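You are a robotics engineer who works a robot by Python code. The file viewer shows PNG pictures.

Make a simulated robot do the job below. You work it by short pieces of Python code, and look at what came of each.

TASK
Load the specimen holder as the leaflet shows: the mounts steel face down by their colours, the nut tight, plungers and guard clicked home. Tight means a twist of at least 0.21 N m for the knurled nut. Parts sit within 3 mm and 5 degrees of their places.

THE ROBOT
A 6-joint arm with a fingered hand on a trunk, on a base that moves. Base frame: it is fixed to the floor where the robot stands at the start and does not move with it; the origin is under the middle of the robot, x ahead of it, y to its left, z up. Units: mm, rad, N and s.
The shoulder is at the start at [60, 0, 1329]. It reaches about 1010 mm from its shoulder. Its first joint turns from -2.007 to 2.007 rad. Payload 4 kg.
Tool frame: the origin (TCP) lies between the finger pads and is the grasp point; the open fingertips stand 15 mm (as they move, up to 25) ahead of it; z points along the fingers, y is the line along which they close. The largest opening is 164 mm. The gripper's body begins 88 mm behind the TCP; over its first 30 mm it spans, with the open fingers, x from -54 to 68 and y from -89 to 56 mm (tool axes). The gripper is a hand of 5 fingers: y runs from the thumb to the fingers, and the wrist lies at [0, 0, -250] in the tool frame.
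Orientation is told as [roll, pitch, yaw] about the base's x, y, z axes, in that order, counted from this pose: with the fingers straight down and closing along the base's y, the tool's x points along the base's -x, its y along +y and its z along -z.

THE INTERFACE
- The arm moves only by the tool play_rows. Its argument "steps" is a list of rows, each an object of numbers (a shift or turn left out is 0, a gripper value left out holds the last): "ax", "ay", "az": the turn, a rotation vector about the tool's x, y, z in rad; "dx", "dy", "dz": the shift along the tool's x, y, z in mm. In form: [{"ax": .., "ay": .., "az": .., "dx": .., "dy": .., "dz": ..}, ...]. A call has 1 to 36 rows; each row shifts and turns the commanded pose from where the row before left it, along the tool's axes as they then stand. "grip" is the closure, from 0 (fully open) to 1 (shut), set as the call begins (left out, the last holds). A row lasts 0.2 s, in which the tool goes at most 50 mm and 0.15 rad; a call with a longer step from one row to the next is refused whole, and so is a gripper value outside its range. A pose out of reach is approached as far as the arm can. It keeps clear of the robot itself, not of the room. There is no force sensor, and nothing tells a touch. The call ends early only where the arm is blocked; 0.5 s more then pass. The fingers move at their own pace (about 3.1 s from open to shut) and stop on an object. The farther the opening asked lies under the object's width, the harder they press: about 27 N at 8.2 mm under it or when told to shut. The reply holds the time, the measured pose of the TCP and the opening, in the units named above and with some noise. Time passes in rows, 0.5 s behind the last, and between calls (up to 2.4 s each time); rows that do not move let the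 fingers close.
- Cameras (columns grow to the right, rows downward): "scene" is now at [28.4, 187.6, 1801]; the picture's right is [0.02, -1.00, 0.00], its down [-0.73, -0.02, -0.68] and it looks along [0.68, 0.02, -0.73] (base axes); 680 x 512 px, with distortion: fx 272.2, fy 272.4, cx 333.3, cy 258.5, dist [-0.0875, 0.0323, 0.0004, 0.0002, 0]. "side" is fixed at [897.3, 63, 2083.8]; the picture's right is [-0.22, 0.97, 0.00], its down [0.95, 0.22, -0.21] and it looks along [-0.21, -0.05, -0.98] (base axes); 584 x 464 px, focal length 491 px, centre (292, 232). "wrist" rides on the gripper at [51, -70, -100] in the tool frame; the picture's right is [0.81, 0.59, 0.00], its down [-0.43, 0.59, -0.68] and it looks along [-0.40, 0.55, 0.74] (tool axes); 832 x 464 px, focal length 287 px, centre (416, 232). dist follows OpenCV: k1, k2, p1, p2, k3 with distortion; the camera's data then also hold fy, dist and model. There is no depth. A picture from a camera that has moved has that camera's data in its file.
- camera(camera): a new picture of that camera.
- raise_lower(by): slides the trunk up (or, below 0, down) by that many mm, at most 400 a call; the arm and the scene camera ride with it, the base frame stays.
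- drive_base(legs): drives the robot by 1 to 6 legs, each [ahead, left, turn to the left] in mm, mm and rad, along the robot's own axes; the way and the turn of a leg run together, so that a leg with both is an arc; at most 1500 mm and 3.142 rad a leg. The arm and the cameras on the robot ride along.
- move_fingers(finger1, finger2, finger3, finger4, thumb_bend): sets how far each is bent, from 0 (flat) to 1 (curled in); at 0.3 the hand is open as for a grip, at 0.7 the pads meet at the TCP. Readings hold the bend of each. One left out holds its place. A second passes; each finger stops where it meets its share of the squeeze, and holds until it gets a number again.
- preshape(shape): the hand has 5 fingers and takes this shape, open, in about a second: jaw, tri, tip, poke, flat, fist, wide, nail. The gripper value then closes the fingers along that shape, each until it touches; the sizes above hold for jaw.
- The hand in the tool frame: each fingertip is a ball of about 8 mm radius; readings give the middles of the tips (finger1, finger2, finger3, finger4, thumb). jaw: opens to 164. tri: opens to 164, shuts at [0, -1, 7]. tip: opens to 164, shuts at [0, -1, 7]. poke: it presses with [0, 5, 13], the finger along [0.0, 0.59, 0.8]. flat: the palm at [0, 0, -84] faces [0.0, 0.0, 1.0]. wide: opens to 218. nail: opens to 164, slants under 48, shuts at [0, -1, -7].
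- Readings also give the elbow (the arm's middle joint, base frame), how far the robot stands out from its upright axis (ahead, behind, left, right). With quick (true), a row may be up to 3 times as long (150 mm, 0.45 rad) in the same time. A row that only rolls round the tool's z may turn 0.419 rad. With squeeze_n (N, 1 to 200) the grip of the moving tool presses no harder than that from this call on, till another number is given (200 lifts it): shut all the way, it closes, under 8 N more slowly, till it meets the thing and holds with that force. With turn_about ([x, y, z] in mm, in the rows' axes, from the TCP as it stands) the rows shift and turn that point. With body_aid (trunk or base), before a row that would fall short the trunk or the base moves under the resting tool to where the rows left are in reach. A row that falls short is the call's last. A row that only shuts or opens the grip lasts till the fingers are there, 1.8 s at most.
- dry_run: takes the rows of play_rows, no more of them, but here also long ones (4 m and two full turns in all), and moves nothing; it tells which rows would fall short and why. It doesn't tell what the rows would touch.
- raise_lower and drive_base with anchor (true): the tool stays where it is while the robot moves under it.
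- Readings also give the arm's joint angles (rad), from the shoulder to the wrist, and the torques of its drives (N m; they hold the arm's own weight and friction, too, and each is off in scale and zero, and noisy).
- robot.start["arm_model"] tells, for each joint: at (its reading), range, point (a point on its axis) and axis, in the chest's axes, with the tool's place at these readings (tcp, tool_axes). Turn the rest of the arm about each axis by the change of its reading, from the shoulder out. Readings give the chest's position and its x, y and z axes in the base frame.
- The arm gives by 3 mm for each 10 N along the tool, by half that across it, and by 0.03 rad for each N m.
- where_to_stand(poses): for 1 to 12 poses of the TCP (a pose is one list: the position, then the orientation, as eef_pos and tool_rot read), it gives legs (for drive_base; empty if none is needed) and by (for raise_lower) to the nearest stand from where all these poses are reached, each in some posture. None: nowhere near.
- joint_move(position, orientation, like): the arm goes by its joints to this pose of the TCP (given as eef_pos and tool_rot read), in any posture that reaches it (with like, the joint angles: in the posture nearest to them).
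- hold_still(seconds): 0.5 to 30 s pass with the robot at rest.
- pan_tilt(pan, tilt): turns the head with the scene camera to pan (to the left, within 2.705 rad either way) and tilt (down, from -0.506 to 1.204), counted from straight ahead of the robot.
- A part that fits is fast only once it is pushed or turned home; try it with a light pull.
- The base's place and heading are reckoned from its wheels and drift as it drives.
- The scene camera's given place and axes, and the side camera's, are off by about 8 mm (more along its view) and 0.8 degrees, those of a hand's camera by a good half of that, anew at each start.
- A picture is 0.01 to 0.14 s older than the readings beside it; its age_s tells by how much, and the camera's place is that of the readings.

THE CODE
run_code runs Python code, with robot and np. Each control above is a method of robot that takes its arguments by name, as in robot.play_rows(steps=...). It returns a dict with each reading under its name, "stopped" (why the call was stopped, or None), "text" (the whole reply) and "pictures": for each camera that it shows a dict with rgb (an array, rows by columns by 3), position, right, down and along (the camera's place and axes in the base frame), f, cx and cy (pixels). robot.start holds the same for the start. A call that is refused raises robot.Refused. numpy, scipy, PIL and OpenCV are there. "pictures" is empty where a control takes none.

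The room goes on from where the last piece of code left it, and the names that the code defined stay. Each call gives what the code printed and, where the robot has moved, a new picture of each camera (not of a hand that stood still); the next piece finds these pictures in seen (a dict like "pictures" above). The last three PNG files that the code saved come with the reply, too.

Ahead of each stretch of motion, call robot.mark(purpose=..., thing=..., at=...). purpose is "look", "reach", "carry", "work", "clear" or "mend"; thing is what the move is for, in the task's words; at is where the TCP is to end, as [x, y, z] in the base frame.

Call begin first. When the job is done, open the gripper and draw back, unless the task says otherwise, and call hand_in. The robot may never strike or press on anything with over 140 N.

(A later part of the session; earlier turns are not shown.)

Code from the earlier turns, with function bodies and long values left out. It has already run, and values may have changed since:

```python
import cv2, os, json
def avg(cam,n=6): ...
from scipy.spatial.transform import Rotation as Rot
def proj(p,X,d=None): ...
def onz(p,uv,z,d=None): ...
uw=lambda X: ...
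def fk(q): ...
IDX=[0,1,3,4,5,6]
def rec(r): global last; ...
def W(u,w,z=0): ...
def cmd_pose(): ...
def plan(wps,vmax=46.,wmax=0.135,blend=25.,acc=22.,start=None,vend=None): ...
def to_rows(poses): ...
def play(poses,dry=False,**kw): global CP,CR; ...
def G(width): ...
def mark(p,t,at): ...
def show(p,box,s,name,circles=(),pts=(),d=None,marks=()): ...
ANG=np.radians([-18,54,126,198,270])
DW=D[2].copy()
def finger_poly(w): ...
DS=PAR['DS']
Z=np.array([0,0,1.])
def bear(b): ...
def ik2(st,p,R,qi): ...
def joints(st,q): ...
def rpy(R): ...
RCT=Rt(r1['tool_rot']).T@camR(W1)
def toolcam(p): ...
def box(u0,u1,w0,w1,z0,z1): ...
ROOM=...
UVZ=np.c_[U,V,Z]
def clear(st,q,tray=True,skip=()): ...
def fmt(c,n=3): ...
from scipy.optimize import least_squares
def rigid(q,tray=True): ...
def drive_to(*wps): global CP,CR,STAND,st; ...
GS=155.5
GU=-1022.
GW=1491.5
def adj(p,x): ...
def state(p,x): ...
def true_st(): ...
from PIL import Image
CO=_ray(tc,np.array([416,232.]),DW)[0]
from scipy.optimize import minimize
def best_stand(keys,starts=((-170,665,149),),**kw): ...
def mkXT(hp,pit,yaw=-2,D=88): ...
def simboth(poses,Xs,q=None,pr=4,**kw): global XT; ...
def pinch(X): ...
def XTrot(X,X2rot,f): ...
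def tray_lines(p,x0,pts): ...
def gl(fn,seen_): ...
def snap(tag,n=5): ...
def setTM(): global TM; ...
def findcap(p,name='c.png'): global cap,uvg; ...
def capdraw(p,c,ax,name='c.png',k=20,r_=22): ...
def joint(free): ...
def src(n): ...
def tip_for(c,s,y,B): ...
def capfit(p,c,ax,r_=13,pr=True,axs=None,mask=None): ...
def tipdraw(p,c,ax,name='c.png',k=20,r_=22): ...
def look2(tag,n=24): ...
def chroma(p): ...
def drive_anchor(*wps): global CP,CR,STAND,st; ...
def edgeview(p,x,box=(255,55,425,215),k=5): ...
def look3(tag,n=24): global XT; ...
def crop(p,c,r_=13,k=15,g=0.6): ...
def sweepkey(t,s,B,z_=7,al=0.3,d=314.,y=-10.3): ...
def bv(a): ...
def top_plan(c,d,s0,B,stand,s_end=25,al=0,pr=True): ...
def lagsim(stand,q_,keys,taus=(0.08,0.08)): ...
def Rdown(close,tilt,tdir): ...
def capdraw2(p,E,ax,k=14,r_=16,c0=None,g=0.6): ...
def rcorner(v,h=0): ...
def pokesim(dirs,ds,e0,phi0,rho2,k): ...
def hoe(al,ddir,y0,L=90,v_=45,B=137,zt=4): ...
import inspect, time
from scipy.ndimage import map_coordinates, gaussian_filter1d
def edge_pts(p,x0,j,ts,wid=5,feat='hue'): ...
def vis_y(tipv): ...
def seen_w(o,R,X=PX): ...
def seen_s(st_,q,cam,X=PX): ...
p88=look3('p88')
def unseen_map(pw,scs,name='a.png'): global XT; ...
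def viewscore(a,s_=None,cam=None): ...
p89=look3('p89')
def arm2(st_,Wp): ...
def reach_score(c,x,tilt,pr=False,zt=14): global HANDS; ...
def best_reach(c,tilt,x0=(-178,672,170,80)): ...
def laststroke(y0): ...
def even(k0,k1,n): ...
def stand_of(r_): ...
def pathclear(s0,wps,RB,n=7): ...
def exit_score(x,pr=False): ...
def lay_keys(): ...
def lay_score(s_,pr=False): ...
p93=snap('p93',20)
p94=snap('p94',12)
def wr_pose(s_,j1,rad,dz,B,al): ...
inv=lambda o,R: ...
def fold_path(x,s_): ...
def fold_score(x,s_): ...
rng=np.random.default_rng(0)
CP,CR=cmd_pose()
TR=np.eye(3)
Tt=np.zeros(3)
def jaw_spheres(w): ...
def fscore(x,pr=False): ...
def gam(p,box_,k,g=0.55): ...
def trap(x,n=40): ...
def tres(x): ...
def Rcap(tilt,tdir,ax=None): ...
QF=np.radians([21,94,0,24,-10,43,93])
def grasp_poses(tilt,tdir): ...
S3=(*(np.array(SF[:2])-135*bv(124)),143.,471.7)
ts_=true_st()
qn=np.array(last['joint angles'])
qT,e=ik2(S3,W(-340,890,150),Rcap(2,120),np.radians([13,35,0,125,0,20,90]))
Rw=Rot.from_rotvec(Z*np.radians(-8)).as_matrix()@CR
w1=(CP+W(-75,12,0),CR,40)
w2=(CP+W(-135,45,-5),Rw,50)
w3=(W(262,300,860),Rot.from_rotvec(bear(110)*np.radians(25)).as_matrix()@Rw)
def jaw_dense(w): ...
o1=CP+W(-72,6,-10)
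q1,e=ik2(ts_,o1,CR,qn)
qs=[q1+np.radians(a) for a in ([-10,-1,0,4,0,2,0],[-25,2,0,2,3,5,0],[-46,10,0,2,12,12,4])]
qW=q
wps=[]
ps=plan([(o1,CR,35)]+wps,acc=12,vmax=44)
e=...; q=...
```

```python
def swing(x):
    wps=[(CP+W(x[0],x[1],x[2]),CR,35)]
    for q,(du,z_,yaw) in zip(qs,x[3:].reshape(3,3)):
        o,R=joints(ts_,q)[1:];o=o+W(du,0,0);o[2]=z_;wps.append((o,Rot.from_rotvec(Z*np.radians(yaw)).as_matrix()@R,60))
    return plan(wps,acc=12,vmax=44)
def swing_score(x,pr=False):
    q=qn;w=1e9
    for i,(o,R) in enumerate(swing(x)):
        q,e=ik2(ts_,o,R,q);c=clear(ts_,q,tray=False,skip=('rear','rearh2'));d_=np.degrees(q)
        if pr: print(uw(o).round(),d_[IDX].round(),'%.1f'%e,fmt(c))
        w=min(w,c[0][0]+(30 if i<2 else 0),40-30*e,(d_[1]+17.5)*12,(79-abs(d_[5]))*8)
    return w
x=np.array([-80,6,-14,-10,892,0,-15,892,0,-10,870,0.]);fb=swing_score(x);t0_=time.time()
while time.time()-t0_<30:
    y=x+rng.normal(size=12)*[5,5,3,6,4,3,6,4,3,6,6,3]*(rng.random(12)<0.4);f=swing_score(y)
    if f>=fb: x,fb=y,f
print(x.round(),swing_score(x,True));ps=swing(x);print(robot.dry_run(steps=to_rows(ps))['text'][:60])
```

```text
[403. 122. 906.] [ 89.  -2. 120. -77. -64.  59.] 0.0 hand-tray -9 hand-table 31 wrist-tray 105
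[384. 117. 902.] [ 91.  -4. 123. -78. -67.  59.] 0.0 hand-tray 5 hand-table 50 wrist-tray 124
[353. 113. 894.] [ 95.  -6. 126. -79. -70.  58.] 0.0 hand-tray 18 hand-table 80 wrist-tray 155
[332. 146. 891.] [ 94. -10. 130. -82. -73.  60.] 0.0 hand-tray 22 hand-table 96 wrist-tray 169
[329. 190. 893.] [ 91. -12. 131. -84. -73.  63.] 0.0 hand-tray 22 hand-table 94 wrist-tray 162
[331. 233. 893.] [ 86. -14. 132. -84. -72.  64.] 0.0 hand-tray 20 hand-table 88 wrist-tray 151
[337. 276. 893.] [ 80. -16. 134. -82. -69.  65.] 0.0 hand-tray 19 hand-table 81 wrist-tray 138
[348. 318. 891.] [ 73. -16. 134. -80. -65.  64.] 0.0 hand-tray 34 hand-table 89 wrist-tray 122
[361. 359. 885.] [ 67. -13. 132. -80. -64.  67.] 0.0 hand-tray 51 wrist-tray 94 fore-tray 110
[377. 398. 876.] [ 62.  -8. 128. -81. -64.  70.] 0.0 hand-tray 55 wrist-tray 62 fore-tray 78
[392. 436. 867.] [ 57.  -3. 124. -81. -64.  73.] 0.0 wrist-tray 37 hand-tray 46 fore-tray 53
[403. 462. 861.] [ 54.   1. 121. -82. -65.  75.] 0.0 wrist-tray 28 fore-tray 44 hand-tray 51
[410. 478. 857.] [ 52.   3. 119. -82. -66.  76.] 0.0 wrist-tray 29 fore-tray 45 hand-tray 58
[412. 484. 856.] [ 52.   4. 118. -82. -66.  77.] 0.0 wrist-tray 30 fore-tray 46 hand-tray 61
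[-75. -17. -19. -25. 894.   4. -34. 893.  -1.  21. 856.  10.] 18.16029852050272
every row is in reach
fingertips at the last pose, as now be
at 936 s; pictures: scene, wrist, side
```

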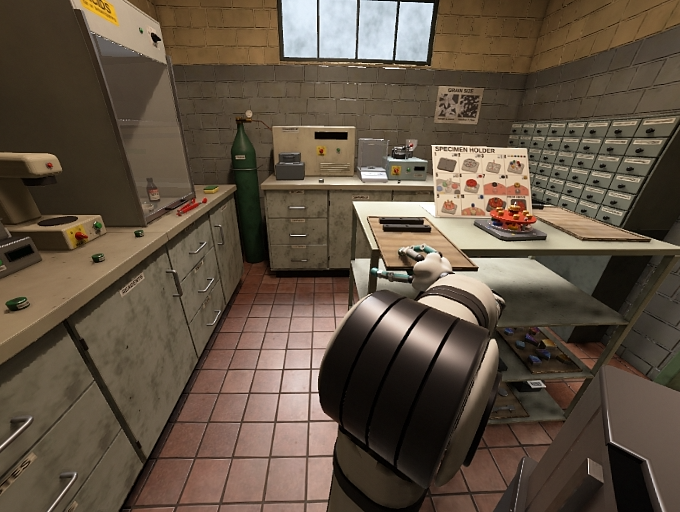

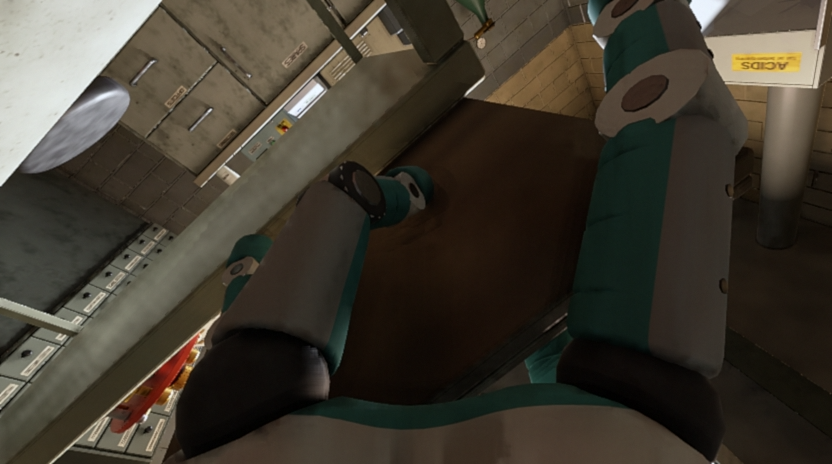

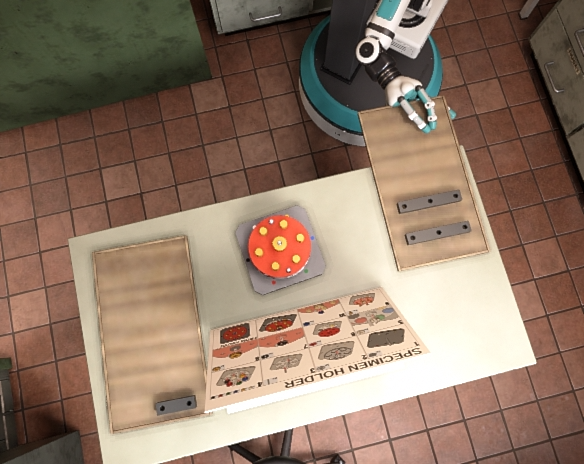

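```python
x[9:]=[-25,858,-8];ps=swing(x);print(swing_score(x))
sdA=avg('side',4)
mark('clear','tray used as a rake',ps[-1][0])
r=rec(robot.preshape(shape='jaw'));SHAPE='jaw';print(r['grip_width'],r['fingertips'])
if r['grip_width']>140:
    r=play(ps)
    sd=avg('side',6);show(sd,(330,20,584,290),3.5,'b.png',d=DS)
    for uv in [(358.5,111),(444,96.5),(489,252),(399,271)]: print(uw(onz(sd,np.array(uv,float),918.7,DS)).round(1))
```

```text
7.614199999135877
156.7 [[85.7, -28.1, 5.5], [48.8, 68.2, 9.2], [-49.8, 69.2, 9.1], [-86.0, -27.7, 6.2], [0.1, -84.0, 9.3]]
t 939.9 cmd [107.63 596.7  858.  ] err [ 29.97 -84.3   20.8 ] rot err mrad [ -26.57 -142.77  -28.06] w 163.6
[324.8 -35.4 918.7]
[339.2 190.5 918.7]
[754.9 171.3 918.7]
[746.3 -53.1 918.7]
at 940 s; pictures: scene, wrist, side, b.png
```

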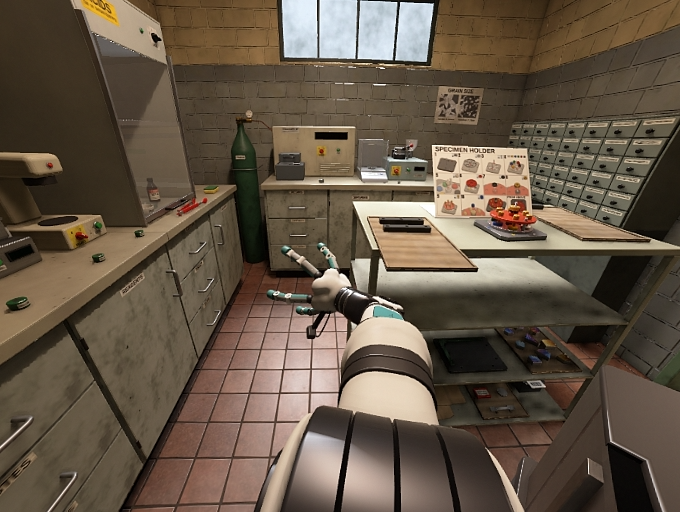

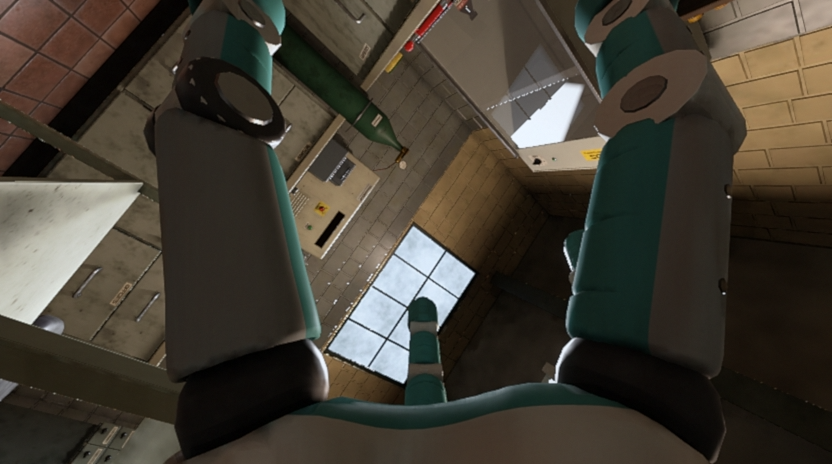

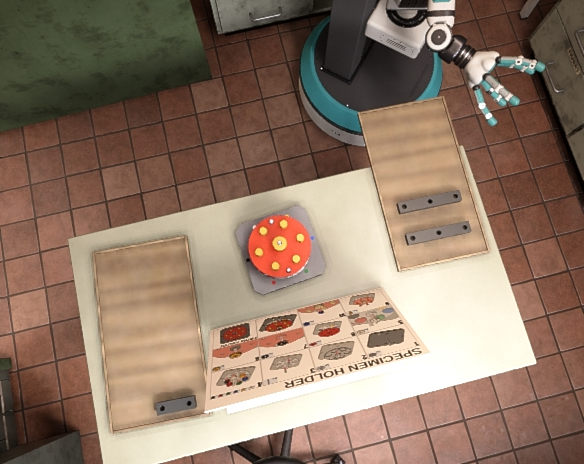

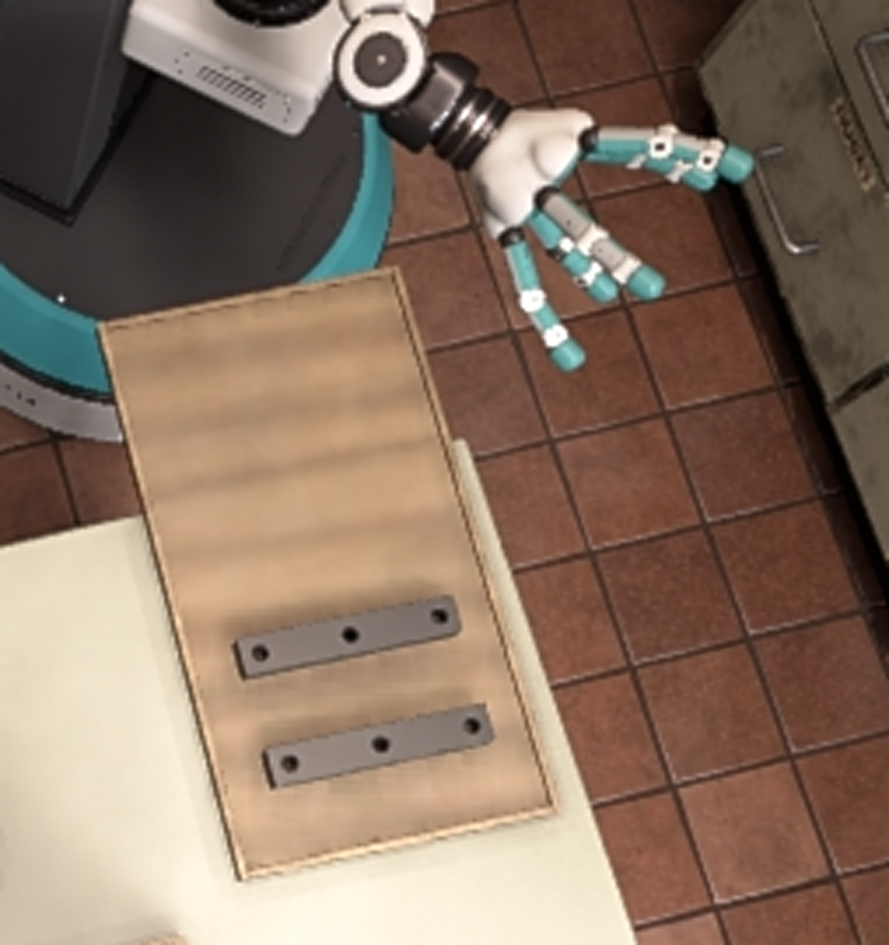

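```python
print(r['text'][:700]);print(np.degrees(r['joint angles']).round())
CP,CR=cmd_pose();print(uw(CP),uw(np.array(r['eef_pos'])))
qn=np.array(last['joint angles']);HANDS=jaw_dense(160)
for s_ in np.linspace(0,1,9):
    q=qn+(qT-qn)*s_;print(uw(joints(ts_,q)[1]).round(),fmt(clear(ts_,q,tray=False,skip=('rear','rearh2'))))
```

```text
time_s: 939.9
eef_pos: [137.6, 512.4, 878.8]
tool_rot: [1.487, 0.185, -0.41]
grip_width: 163.6
shape: jaw
bend: [0.3, 0.3, 0.3, 0.3, 0.3]
fingertips: [[85.7, -28.1, 5.5], [52.2, 72.3, 5.1], [-53.3, 72.5, 6.6], [-85.7, -27.8, 6.8], [-0.1, -89.9, 6.6]]
joint angles: [1.054, -0.3, 0.0, 2.382, -1.3, -0.976, 1.19]
joint torques: [1.78, -6.18, 0.88, -11.42, 0.98, -0.71, 0.03]
elbow: [-318.1, 189.3, 1063.5]
out of reach, approached as far as the arm can: row 11 (row 11: the arm would meet the robot's body; short by 40.0 mm and 0.07 rad)
joints allow a turn about the tool's z of: [1.745, -4.189]
trunk travel left (down, up): [-242.0, 748.0]
robot x, y, heading: [-264.9, 149.9, 1.3]
stands out: [484.
[ 60. -17.   0. 136. -74. -56.  68.]
[354.8  394.13 881.03] [354.29 394.93 878.8 ]
[353. 391. 879.] hand-tray 88 wrist-tray 114 fore-tray 130
[388. 394. 836.] hand-tray 95 wrist-tray 106 fore-tray 122
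[411. 400. 779.] wrist-tray 115 hand-tray 115 hand-table 127
[419. 410. 710.] hand-table 130 wrist-tray 140 hand-tray 148
[407. 423. 636.] hand-table 142 wrist-tray 175 fore-tray 185
[375. 436. 562.] hand-table 165 fore-tray 211 wrist-tray 217
[325. 449. 493.] hand-table 205 base-rearh 231 fore-tray 234
[259. 459. 435.] base-rearh 231 fore-tray 255 fore0-tray 256
[182. 465. 392.] base-rearh 231 fore0-tray 270 fore-tray 274
at 940 s; pictures: scene, wrist, side
```

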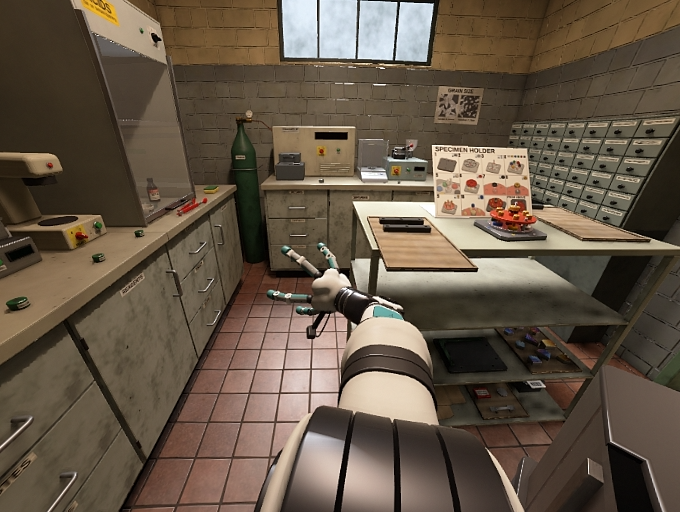

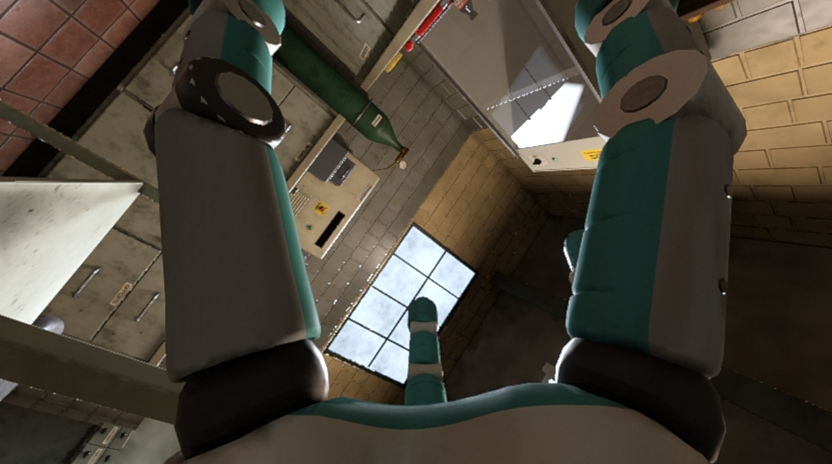

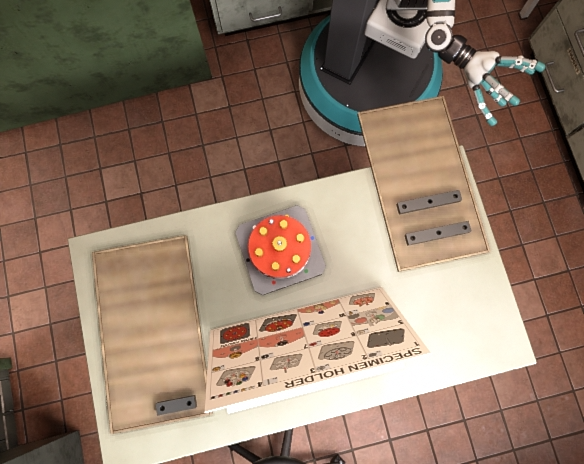

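```python
qT,e=ik2(S3,W(-363,922,150),Rcap(3,120),np.radians([13,35,0,125,0,20,90]));print(np.degrees(qT).round(),e)
HANDS=jaw_dense(45);RBh=rigid(qT,False)
for wps in ([(-70,340,118),S3[:3]],[(-60,340,115),S3[:3]],[(-50,330,122),S3[:3]]): print(wps[0],pathclear((*ts_[:3],471.7),wps,RBh,14))
q2=np.radians([45,2,0,132,-62,-52,68]);o2,R2=joints(ts_,q2)[1:];print(uw(o2))
ps=plan([(o2,R2)],acc=9,vmax=30);t_=robot.dry_run(steps=to_rows(ps))['text'];print(len(ps),t_[:100])
chest=np.array(last['chest position']);CA=np.array(last['chest axes']).T;p_,R_=fk(qT);Pn=chest+CA@p_;Rn=CA@R_;print(uw(Pn))
if t_.startswith('every'):
    mark('mend','guard cap',Pn)
    r=play(ps,grip=G(45))
    r=rec(robot.joint_move(position=[float(v) for v in Pn],orientation=rpy(Rn),like=[float(v) for v in qT]));CP,CR=cmd_pose()
    print(np.degrees(r['joint angles']).round(),r['grip_width'],uw(CP),r['stopped'],r['time_s'],r['chest position'])
```

```text
[ 19.  29.   0. 130.  -1.  18.  87.] 1.062996472218436e-13
(-70, 340, 118) (np.float64(79.21579439166965), np.str_('hand'), 'rear')
(-60, 340, 115) (np.float64(73.69526182319254), np.str_('hand'), 'left')
(-50, 330, 122) (np.float64(79.21579439166965), np.str_('hand'), 'rear')
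[401.94 495.31 772.68]
9 every row is in reach
fingertips at the last pose, as now bent (base frame): [[51.0, 655.0, 787.0], 
[215.  486.5 392.3]
t 942.2 cmd [134.75 623.49 772.68] err [ 1.05 -1.09 -0.08] rot err mrad [ 0.76 -6.59  0.16] w 48.7
[ 19.  28.   0. 131.  -1.  18.  86.] 45.3 [214.9  486.66 392.34] None 944.9 [-268.8, 149.1, 713.3]
at 945 s; pictures: scene, wrist, side
```

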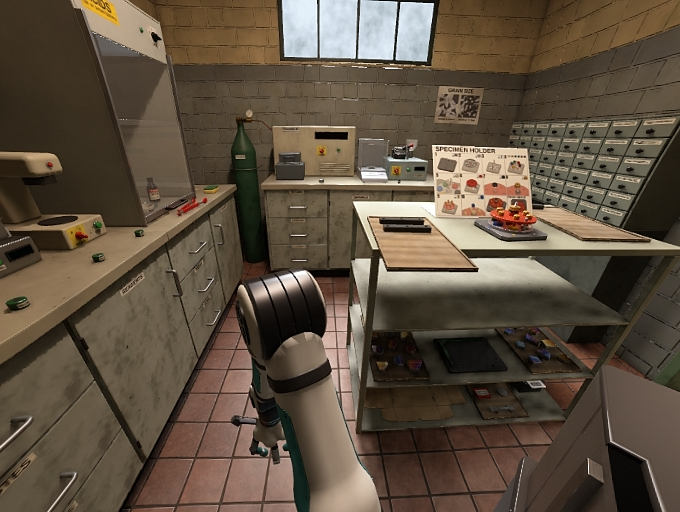

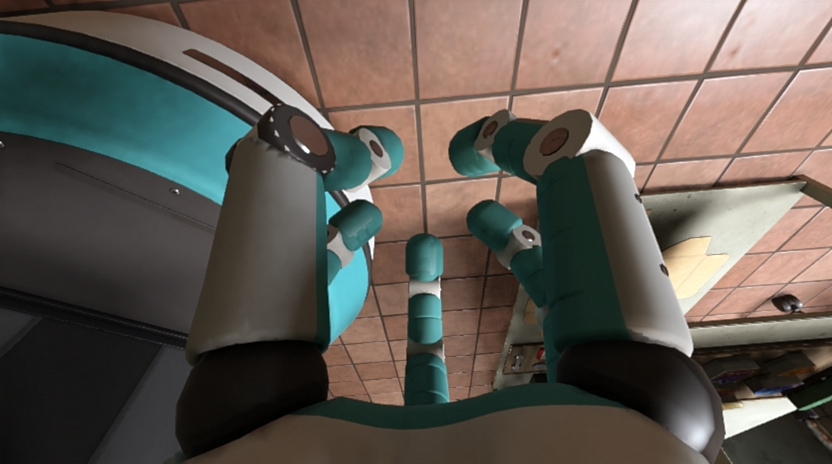

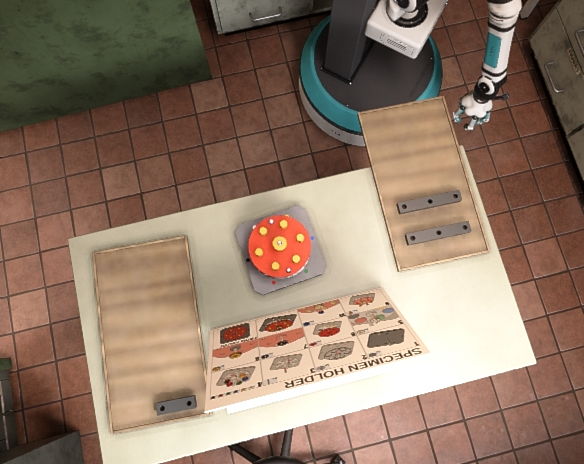

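```python
mark('mend','guard cap',W(-363,922,150))
r=rec(robot.raise_lower(by=float(last['trunk travel left (down, up)'][0])+1));print(r['stopped'],r['chest position'])
r=drive_to((-62,335,120));print(r['stopped'])
qn=np.array(last['joint angles']);print(pathclear(true_st(),[S3[:3]],rigid(qn,False),14))
r=drive_to(S3[:3]);print(r['stopped'])
p100=snap('p100',16);Image.fromarray(gam(p100,(0,0,832,464),2,0.6)).save('a.png')
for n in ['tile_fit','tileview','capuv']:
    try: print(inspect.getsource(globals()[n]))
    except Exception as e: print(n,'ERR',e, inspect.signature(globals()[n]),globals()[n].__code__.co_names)
```

```text
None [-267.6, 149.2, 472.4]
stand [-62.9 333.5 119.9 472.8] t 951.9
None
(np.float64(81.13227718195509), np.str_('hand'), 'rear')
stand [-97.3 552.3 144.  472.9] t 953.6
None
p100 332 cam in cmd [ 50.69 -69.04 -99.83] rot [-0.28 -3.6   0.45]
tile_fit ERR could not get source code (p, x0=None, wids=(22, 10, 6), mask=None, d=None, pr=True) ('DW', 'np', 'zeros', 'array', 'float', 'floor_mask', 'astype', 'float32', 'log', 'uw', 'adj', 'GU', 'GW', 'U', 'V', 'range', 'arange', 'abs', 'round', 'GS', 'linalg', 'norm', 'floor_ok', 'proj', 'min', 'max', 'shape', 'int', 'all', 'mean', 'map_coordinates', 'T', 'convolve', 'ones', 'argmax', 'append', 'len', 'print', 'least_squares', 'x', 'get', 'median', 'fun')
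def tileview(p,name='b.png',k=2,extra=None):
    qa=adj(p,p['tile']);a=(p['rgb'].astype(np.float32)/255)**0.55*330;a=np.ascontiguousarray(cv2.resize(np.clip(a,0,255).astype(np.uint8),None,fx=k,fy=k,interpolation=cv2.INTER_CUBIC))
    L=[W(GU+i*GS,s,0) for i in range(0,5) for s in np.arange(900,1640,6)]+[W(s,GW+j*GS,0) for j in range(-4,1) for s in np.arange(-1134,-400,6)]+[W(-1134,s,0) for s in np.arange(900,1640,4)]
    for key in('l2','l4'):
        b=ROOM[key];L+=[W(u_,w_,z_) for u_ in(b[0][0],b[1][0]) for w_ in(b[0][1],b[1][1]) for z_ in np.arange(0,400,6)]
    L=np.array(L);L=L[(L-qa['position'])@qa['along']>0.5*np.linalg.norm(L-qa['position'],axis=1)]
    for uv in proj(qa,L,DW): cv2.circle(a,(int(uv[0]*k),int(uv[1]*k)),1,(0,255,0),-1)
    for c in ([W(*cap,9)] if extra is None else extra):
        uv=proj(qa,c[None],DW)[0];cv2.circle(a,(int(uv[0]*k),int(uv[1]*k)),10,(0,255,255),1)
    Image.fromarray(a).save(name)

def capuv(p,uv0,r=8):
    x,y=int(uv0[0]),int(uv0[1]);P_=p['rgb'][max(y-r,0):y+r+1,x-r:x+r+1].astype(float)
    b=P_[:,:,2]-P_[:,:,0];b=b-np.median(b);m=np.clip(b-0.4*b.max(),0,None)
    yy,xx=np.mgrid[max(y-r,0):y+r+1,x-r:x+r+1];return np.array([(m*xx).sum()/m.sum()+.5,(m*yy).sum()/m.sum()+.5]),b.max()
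at 954 s; pictures: scene, wrist, side, a.png
```

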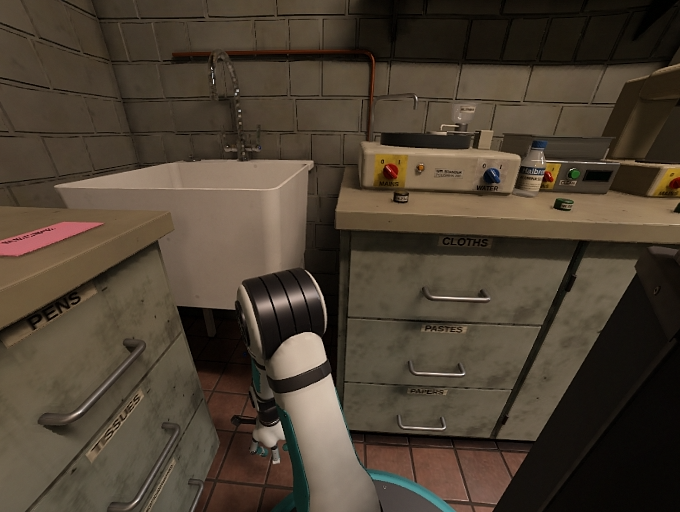

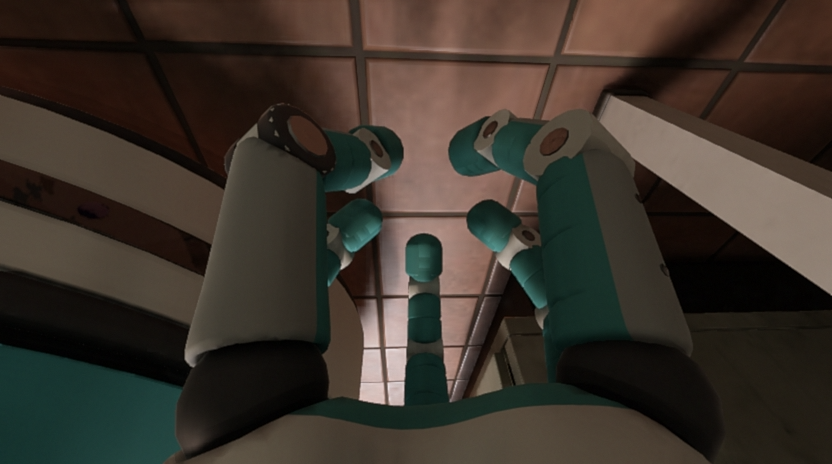

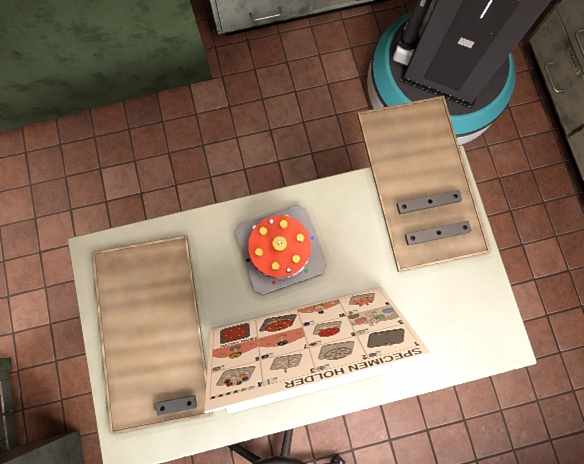

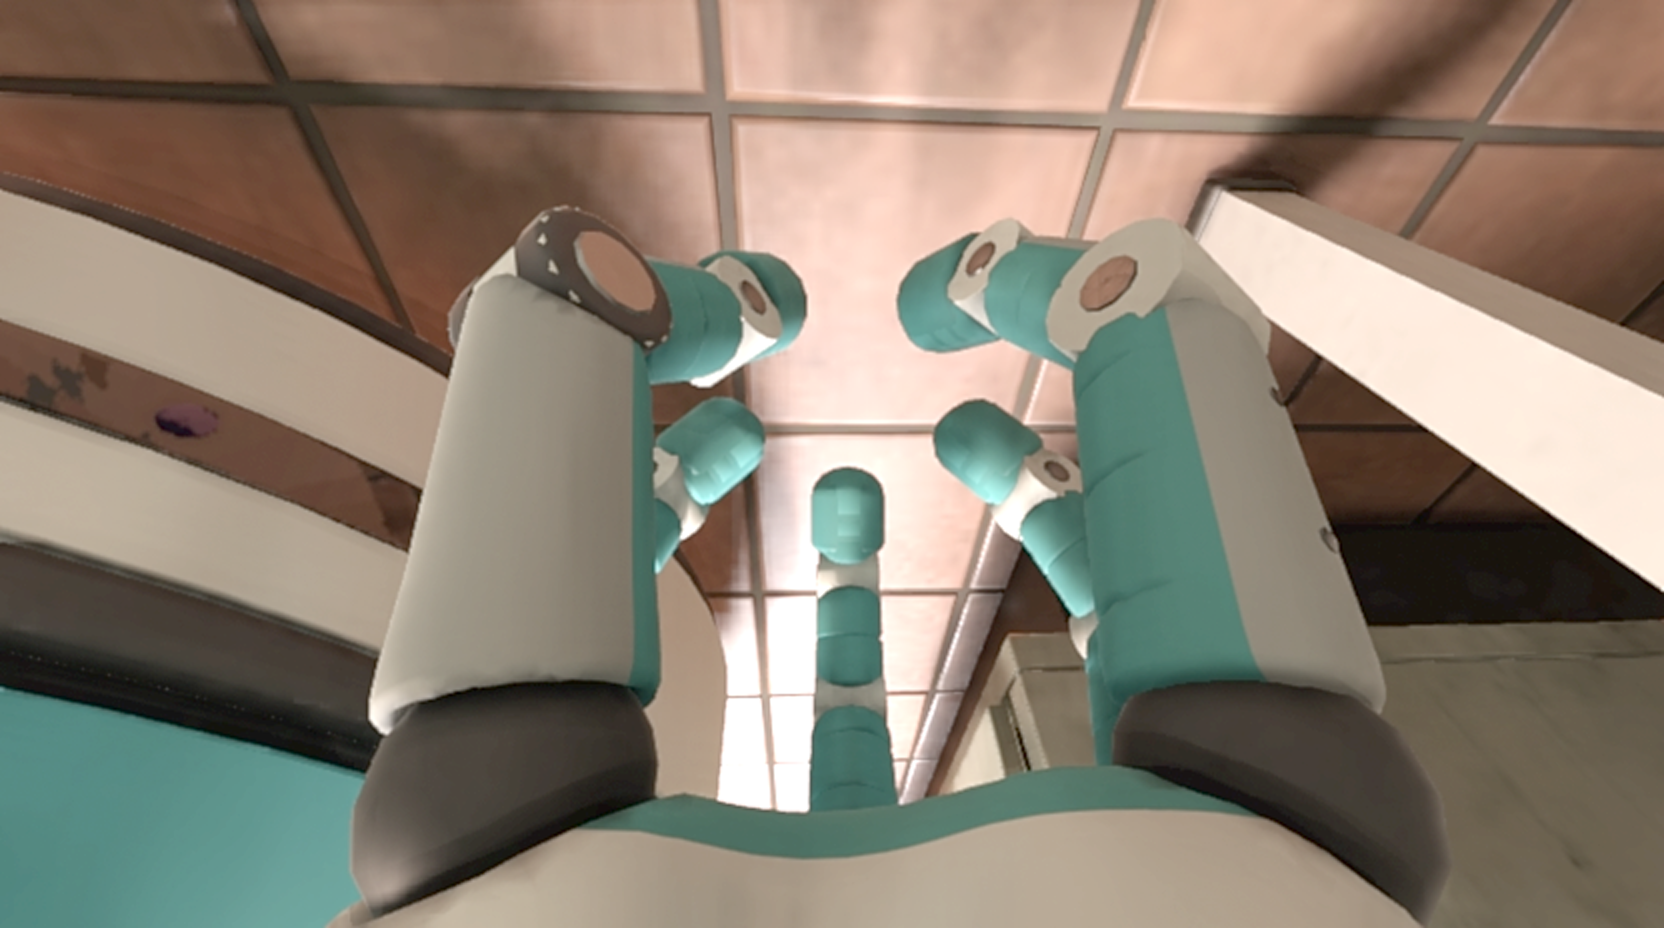

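```python
print(GU,GW,GS)
def jaw_mask(w,grow=4):
    m=np.zeros((464,832),np.uint8);tc=toolcam(p100);pl=finger_poly(w)
    for a in ANG:
        e=np.array([np.cos(a),np.sin(a)])
        for j,rad in enumerate((15,14,12)):
            for t in np.linspace(0,1,14):
                q_=pl[j]+(pl[j+1]-pl[j])*t;X=np.r_[e*q_[0],q_[1]];d=X-CO;L=np.linalg.norm(d);d=d/L;e1=np.cross(d,[1,0.3,0.2]);e1/=np.linalg.norm(e1);e2=np.cross(d,e1);tt=np.linspace(0,6.283,20)[:,None]
                Y=X+(e1*np.cos(tt)+e2*np.sin(tt))*rad/np.sqrt(1-(rad/L)**2)
                if ((Y-CO)@RCT[:,2]).min()>3: cv2.fillPoly(m,[np.clip(proj(tc,Y,DW),-3000,3000).astype(np.int32)],1)
    m[375:,160:740]=1;return cv2.dilate(m,np.ones((2*grow+1,2*grow+1),np.uint8))>0
def tfit(p,w=45,x0=None,wids=(16,8,6),name='b.png',rmax=520,prior=(30,.03),extra=None):
    f=p['rgb'].astype(np.float32)+2;g=np.log(f[:,:,0]/(f[:,:,1]*0.6+f[:,:,2]*0.4));M=jaw_mask(w);x=np.zeros(6) if x0 is None else x0.copy();xs=x.copy()
    if extra is not None: M=M|extra
    bs=np.array(p['read']['robot x, y, heading'][:2])
    for wid in wids:
        qa=adj(p,x);c=uw(qa['position']);obs=[]
        for ax,G0 in ((0,GU),(1,GW)):
            for g_ in G0+GS*np.round((c[ax]-G0)/GS+np.arange(-3,4)):
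                for s_ in np.arange(c[1-ax]-rmax,c[1-ax]+rmax,12.):
                    G1=(GW,GU)[ax]
                    if abs((s_-G1+GS/2)%GS-GS/2)<14: continue
                    P_=np.zeros(3);P_[ax]=g_;P_[1-ax]=s_
                    if np.linalg.norm(P_-c)>rmax or np.linalg.norm(W(*P_)[:2]-bs)<380 or not floor_ok2(P_,c): continue
                    t=np.arange(-wid-5,wid+5.01,0.5);L=np.repeat(P_[None],len(t),0);L[:,ax]+=t;prof=[]
                    for o_ in(-3,0,3):
                        L2=L.copy();L2[:,1-ax]+=o_;X=L2@UVZ.T
                        if ((X-qa['position'])@qa['along']).min()<30: break
                        uv=proj(qa,X,DW)
                        if uv.min()<2 or uv[:,0].max()>829 or uv[:,1].max()>461 or M[uv[:,1].astype(int),uv[:,0].astype(int)].any(): break
                        prof.append(map_coordinates(g,(uv-0.5).T[::-1],order=1))
                    if len(prof)<3: continue
                    pr=np.mean(prof,0);k=np.convolve(pr,np.r_[np.ones(5),-np.ones(11)*10/11,np.ones(5)]/10,'valid');i=k.argmax()
                    if k[i]<0.05 or i in(0,len(k)-1): continue
                    dl=0.5*(k[i-1]-k[i+1])/(k[i-1]-2*k[i]+k[i+1]);P2=P_.copy();P2[ax]+=t[i+10]+dl*0.5
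                    obs.append((ax,g_,*proj(qa,W(*P2)[None],DW)[0]))
        obs=np.array(obs)
        def res(x):
            q_=adj(p,x);Q=np.array([onz(q_,o[2:],0,DW) for o in obs])@UVZ;d=np.linalg.norm(Q-uw(q_['position']),axis=1)
            return np.r_[(Q[np.arange(len(obs)),obs[:,0].astype(int)]-obs[:,1])/(d/287)*np.sqrt(q_['position'][2]/d),(x-xs)[:3]/prior[0],(x-xs)[3:]/prior[1]]
        s=least_squares(res,x,x_scale=[1,1,1,.003,.003,.003],loss='soft_l1',f_scale=0.4);x=s.x
    p['tile']=x;print(p.get('tag'),'tiles',len(obs),'shift uwz',uw(x[:3]).round(1),'rot mrad',(uw(x[3:])*1000).round(1),'res %.2f'%np.median(np.abs(s.fun[:-6])))
    if name:
        a=gam(p,(0,0,832,464),2,0.6);qa=adj(p,x)
        for o in obs: cv2.circle(a,(int(o[2]*2),int(o[3]*2)),2,(255,0,255),-1)
        b=ROOM['l1'];L=np.array([W(u_,w_,z_) for u_ in(b[0][0],b[1][0]) for w_ in(b[0][1],b[1][1]) for z_ in np.arange(0,300,4)]);L=L[(L-qa['position'])@qa['along']>40]
        for uv in proj(qa,L,DW): cv2.circle(a,(int(uv[0]*2),int(uv[1]*2)),1,(0,255,0),-1)
        Image.fromarray(a).save(name)
    return x
def floor_ok2(P_,c):
    D=P_-c
    for k in('rear','left','l1','l2','l3','l4','wallu','wallw'):
        lo,hi=ROOM[k];lo=lo-[14,14,1];hi=hi+14;t0=(lo-c)/(D+1e-9);t1=(hi-c)/(D+1e-9);a=np.minimum(t0,t1).max();b=np.maximum(t0,t1).min()
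        if a<min(b,1) and b>0: return False
    return True
x=tfit(p100);o,R=state(p100,x);print(uw(o),uw(CP),Rot.from_matrix(R@CR.T).as_rotvec()*1000)
```

```text
-1022.0 1491.5 155.5
p100 tiles 40 shift uwz [5.5 3.1 5.5] rot mrad [ -7.3   1.  -16.1] res 0.14
[-363.72  912.49  156.83] [-370.42  911.37  151.51] [ -8.19  -5.81 -16.55]
at 954 s; pictures: b.png
```

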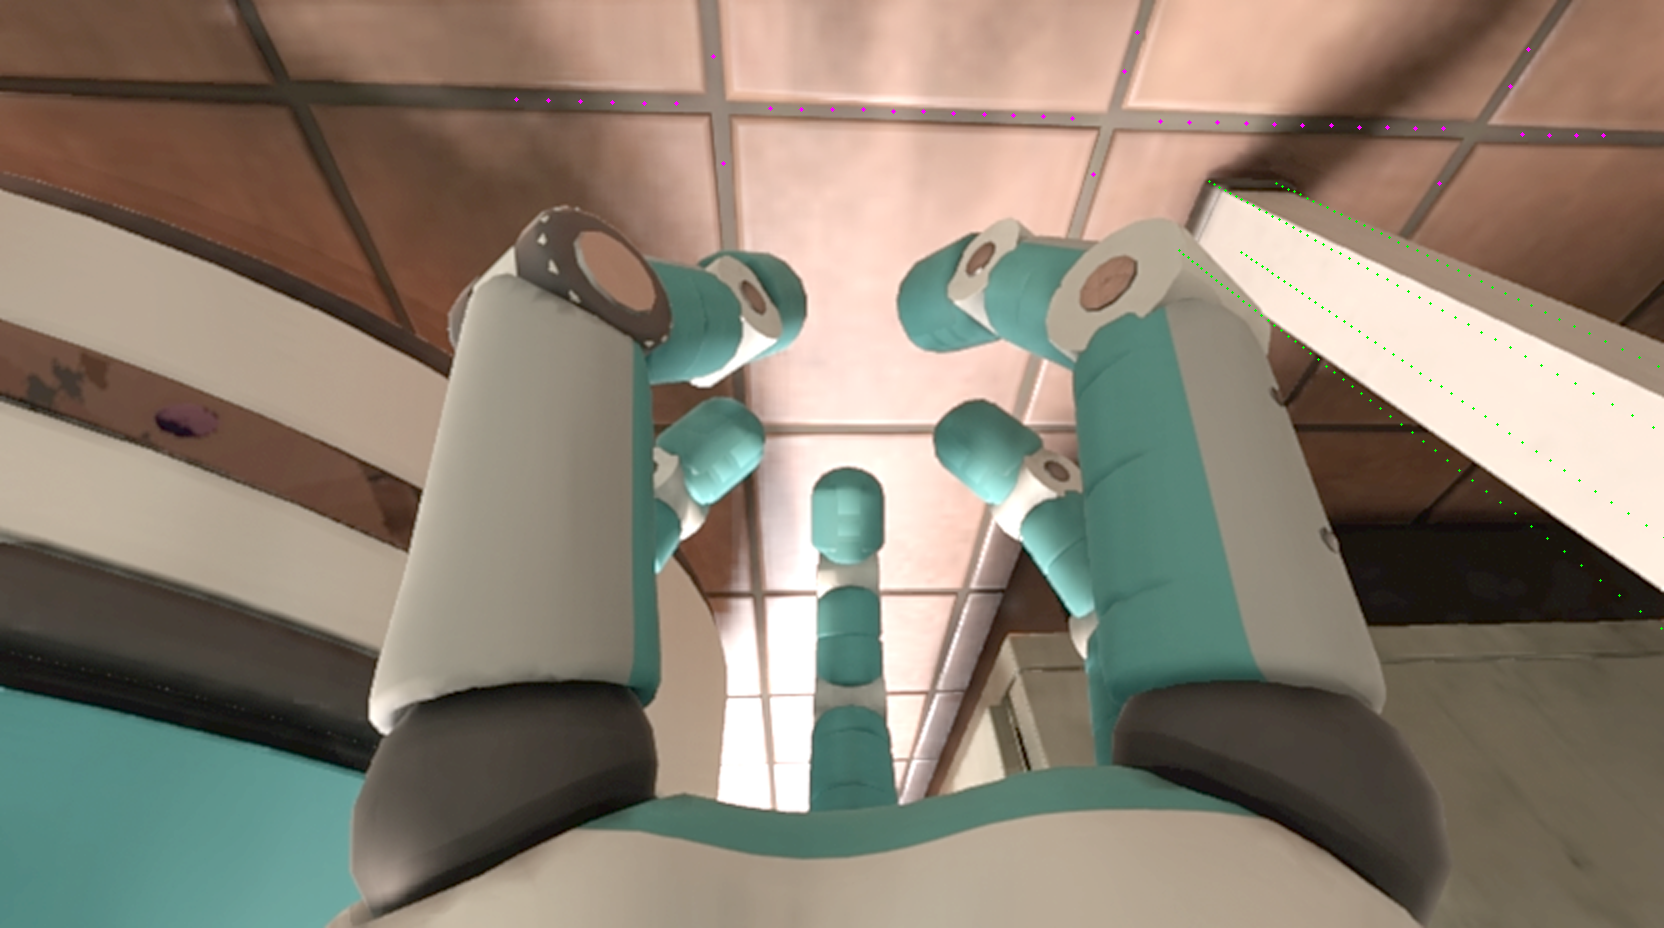

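```python
src=inspect.getsource(tfit)
src=src.replace("np.linalg.norm(W(*P_)[:2]-bs)<380","base_hides(W(*P_),qa['position'],bs)").replace("(x-xs)[:3]/prior[0],(x-xs)[3:]/prior[1]","(x-xs)[:3]/prior[0],(x-xs)[3:]/prior[1]").replace("prior=(30,.03)","prior=(np.array([30,30,4.]),np.array([.008,.008,.03]))").replace("c[1-ax]+rmax,12.","c[1-ax]+rmax,8.").replace("rmax=520","rmax=620").replace("jaw_mask(w)","jaw_mask(w,1)").replace("wids=(16,8,6)","wids=(14,6,3)")
exec(src)
def base_hides(P_,c,bs):
    L=c+(P_-c)*np.linspace(0,1,12)[:,None];return ((np.linalg.norm(L[:,:2]-bs,axis=1)<322)&(L[:,2]<330)).any()
x=tfit(p100);o,R=state(p100,x);print(uw(o),uw(CP),Rot.from_matrix(R@CR.T).as_rotvec()*1000)
```

```text
p100 tiles 78 shift uwz [9.8 0.8 4.9] rot mrad [  1.1  17.4 -15.4] res 0.16
[-361.05  911.11  154.93] [-370.42  911.37  151.51] [ -8.12  12.64 -15.87]
at 954 s; pictures: b.png
```

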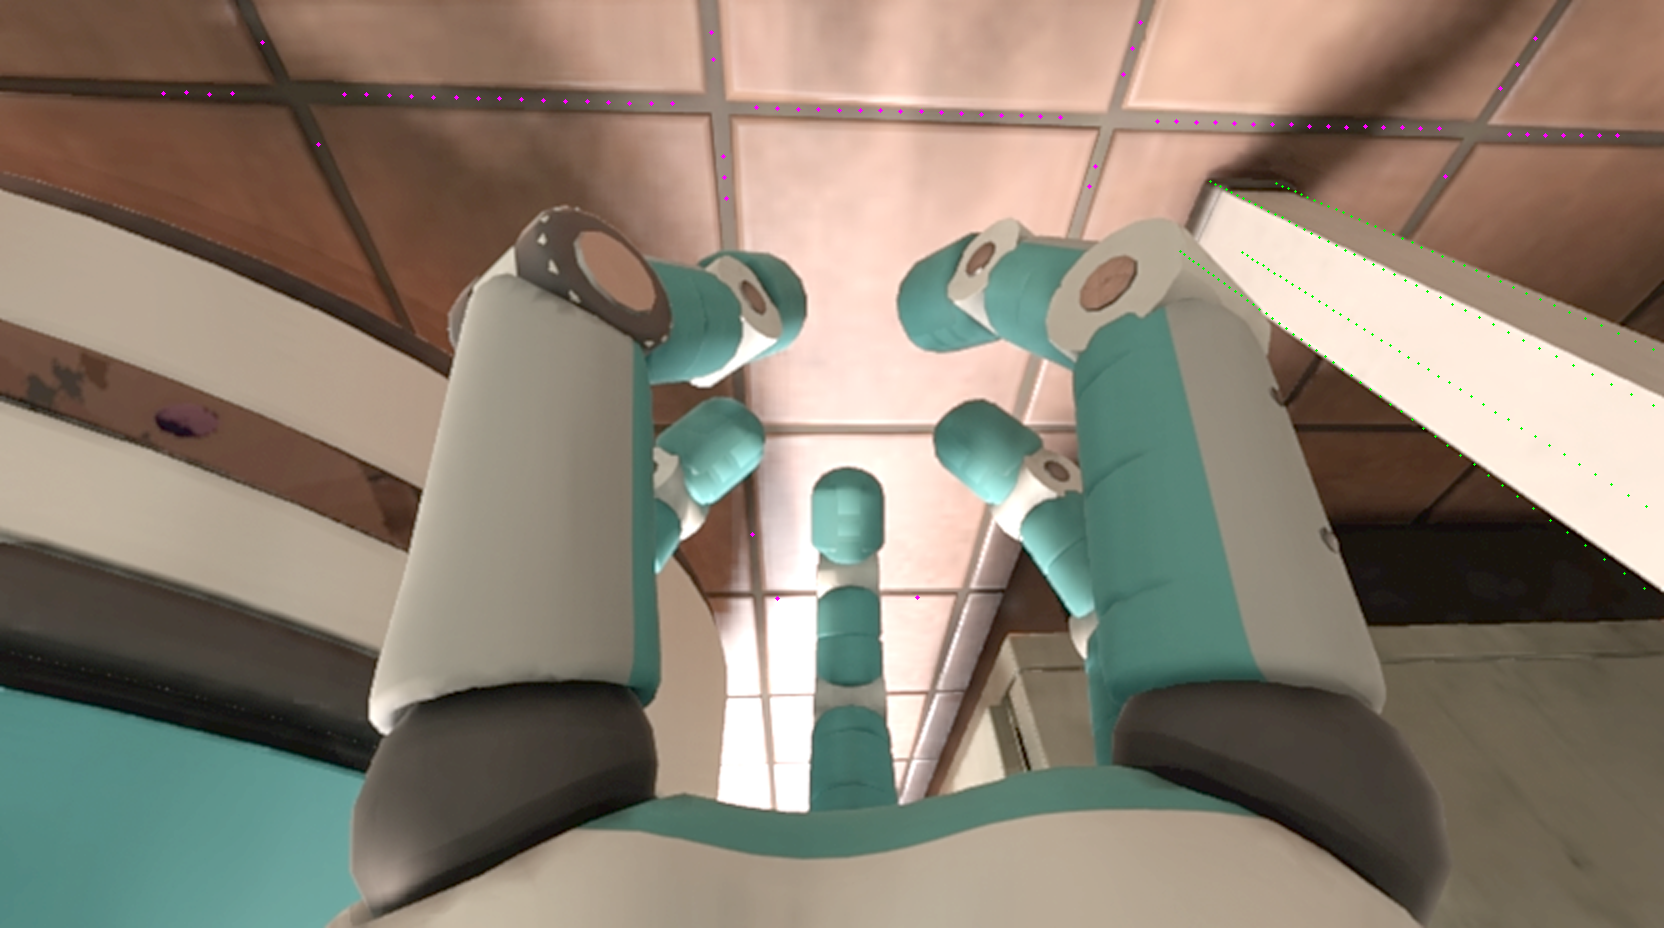

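```python
pts=np.array([(293,95),(718,106),(1108,123),(1473,134),(742,428),(1022,428),(757,593),(965,591),(767,694),(936,691),(771,762),(917,760)])/2.
Q=np.array([onz(p100,a,0,DW) for a in pts])@UVZ;Gd=np.c_[GU+GS*np.round((Q[:,0]-GU)/GS),GW+GS*np.round((Q[:,1]-GW)/GS),np.zeros(len(Q))];print(np.c_[Q[:,:2],Gd[:,:2]].round(1))
def res(x): return np.r_[(proj(adj(p100,x),Gd@UVZ.T,DW)-pts).ravel(),x[2]/6]
s=least_squares(res,np.zeros(6),x_scale=[1,1,1,.003,.003,.003]);print(uw(s.x[:3]).round(1),(uw(s.x[3:])*1000).round(1),s.fun.round(1))
print(DW,last['chest axes'])
for p in (p88,p89,p93,p94): print(uw(p['tile'][:3]).round(1),(uw(p['tile'][3:])*1000).round(1))
```

```text
[[-402.3  717.  -400.   714. ]
 [-405.6  869.7 -400.   869.5]
 [-406.5 1021.9 -400.  1025. ]
 [-409.2 1176.  -400.  1180.5]
 [-251.9  870.7 -244.5  869.5]
 [-254.4 1029.2 -244.5 1025. ]
 [ -99.5  873.7  -89.   869.5]
 [-100.1 1028.3  -89.  1025. ]
 [  52.9  877.5   66.5  869.5]
 [  53.5 1033.    66.5 1025. ]
 [ 204.7  878.3  222.   869.5]
 [ 210.2 1038.9  222.  1025. ]]
[5.  2.  4.6] [ -2.8   1.9 -17. ] [ 0.4  0.2  0.   1.3  1.2 -1.1  0.6 -0.9  1.3  0.  -3.5  0.1  0.7  0.4 -0.1 -0.2 -0.1  0.6 -1.2 -0.   0.8  0.8 -2.2 -0.4  0.8]
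[-3.83  2.56  1.81 -0.01 -0.    0.  ] [[-0.9874, 0.1585, -0.0008], [-0.1585, -0.9874, -0.0004], [-0.0009, -0.0002, 1.0]]
[ 0.6  2.1 -0.7] [-1.   1.  -4.5]
[2.6 2.  0.4] [-0.4  1.6 -5.5]
[-0.9  2.6 -1.6] [-2.2  0.4 -5.8]
[ 0.3 -1.3  1.3] [-0.2  1.9 -7.8]
at 954 s; pictures: none, as the robot has not moved
```

```python
def setH(p,dz=None):
    "odometry -> tile frame from one picture: yaw and shift only"
    global TR,Tt
    x=p['tile'];TR=Rot.from_rotvec([0,0,x[5]]).as_matrix();o,R=state(p,x);Tt=o-TR@p['CP']
    if dz is not None: Tt[2]=dz
p100['tile']=s.x;setH(p100,0);ts_=true_st();qn=np.array(last['joint angles']);print(np.round(ts_,1))
HANDS=jaw_dense(45);TILT_=25
x0=np.array([-167,661,143,96.]);r_=minimize(lambda x:-fscore([x[0],x[1],143,TILT_,x[2]])[0],x0[[0,1,3]],method='Nelder-Mead',options=dict(maxfev=60,initial_simplex=x0[[0,1,3]]+np.r_[np.zeros((1,3)),np.diag([4,-5,6])]))
SF=(r_.x[0],r_.x[1],143.,472.);TDIR=r_.x[2];print(np.round(SF),TDIR,fscore([*SF[:3],TILT_,TDIR],True))
hovP,hovR=grasp_poses(TILT_,TDIR)[0];qH,_=ik2(SF,hovP,hovR,QF);_,pH3,RH3=joints(ts_,qH)
gate=[(W(-462,1022,85),Rcap(7,118),80),(W(-522,1145,58),Rcap(17,108),80),(pH3,RH3)]
ps=plan([(*inv(g[0],g[1]),80) for g in gate],acc=12,vend=7,vmax=40);q=qn
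for o,R in ps: q,e=ik2(ts_,TR@o+Tt,TR@R,q);print(uw(TR@o+Tt).round(),np.degrees(q[IDX]).round(),fmt([c for c in clear(ts_,q,tray=False) if c[2]!='floor']))
print(robot.dry_run(steps=to_rows(ps))['text'][:60])
```

```text
[-97.3 548.  143.  472.9]
[-648. 1387.   44.] [ 16.  90.  30. -23.  42. 104.] e0.0 base-left 28 wrist-pipe 28 base-lefth 31 elbow-l1 32 fore-pipe 33
[-648. 1387.   22.] [ 16.  95.  23. -22.  44. 103.] e0.0 base-left 28 base-lefth 31 elbow-l1 34 base-rearh 40 fore0-l1 42
[-648. 1281.   15.] [16. 91. 29. -0. 61. 89.] e0.0 base-left 28 base-lefth 31 elbow-l1 32 wrist-pipe 34 fore-pipe 37
[-162.  670.  143.  472.] 89.61268783144106 (28.67091337798638, 'base', 'left')
[-369.  917.  148.] [ 19.  29. 130.  -1.  18.  87.] hand-rear 73 hand-l1 91 hand-rearh 91
[-380.  930.  140.] [ 19.  32. 127.  -1.  18.  87.] hand-rear 62 hand-l1 78 hand-rearh 97
[-399.  951.  128.] [ 18.  36. 122.  -2.  18.  88.] hand-rear 45 hand-l1 58 wrist-l1 91
[-421.  976.  113.] [ 17.  41. 116.  -2.  18.  89.] hand-rear 34 hand-l1 39 wrist-l1 73
[-443. 1003.   99.] [ 17.  45. 109.  -3.  19.  90.] hand-l1 37 hand-rear 42 wrist-l1 59
[-463. 1032.   87.] [ 17.  49. 103.  -4.  20.  91.] hand-l1 39 wrist-l1 50 hand-rear 59
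[-481. 1062.   77.] [17. 53. 97. -7. 20. 95.] hand-l1 31 wrist-l1 50 fore-l1 65
[-498. 1095.   69.] [ 17.  57.  90. -10.  20.  97.] hand-l1 43 wrist-l1 54 fore-basin 62
[-514. 1128.   63.] [ 17.  61.  84. -13.  21. 100.] fore-basin 55 fore-l1 60 hand-l1 60
[-530. 1161.   57.] [ 17.  65.  76. -17.  23. 103.] fore-basin 51 fore0-basin 59 fore-l1 60
[-546. 1192.   53.] [ 16.  71.  66. -20.  27. 105.] fore-basin 53 fore0-basin 53 fore-l1 63
[-560. 1218.   50.] [ 16.  76.  56. -22.  31. 106.] fore0-basin 55 fore-basin 58 fore-l1 65
[-570. 1238.   48.] [ 16.  80.  47. -23.  35. 106.] fore0-basin 63 fore-basin 67 fore-l1 68
[-577. 1253.   46.] [ 16.  85.  39. -23.  39. 105.] fore0-rear 67 fore-rear 67 fore-l1 68
[-582. 1261.   45.] [ 16.  88.  33. -23.  41. 104.] fore0-rear 66 fore-rear 66 fore-l1 69
[-583. 1264.   45.] [ 16.  90.  30. -23.  42. 104.] fore0-rear 65 fore-rear 66 fore-l1 69
every row is in reach
fingertips at the last pose, as now be
at 954 s; pictures: scene, wrist, side
```

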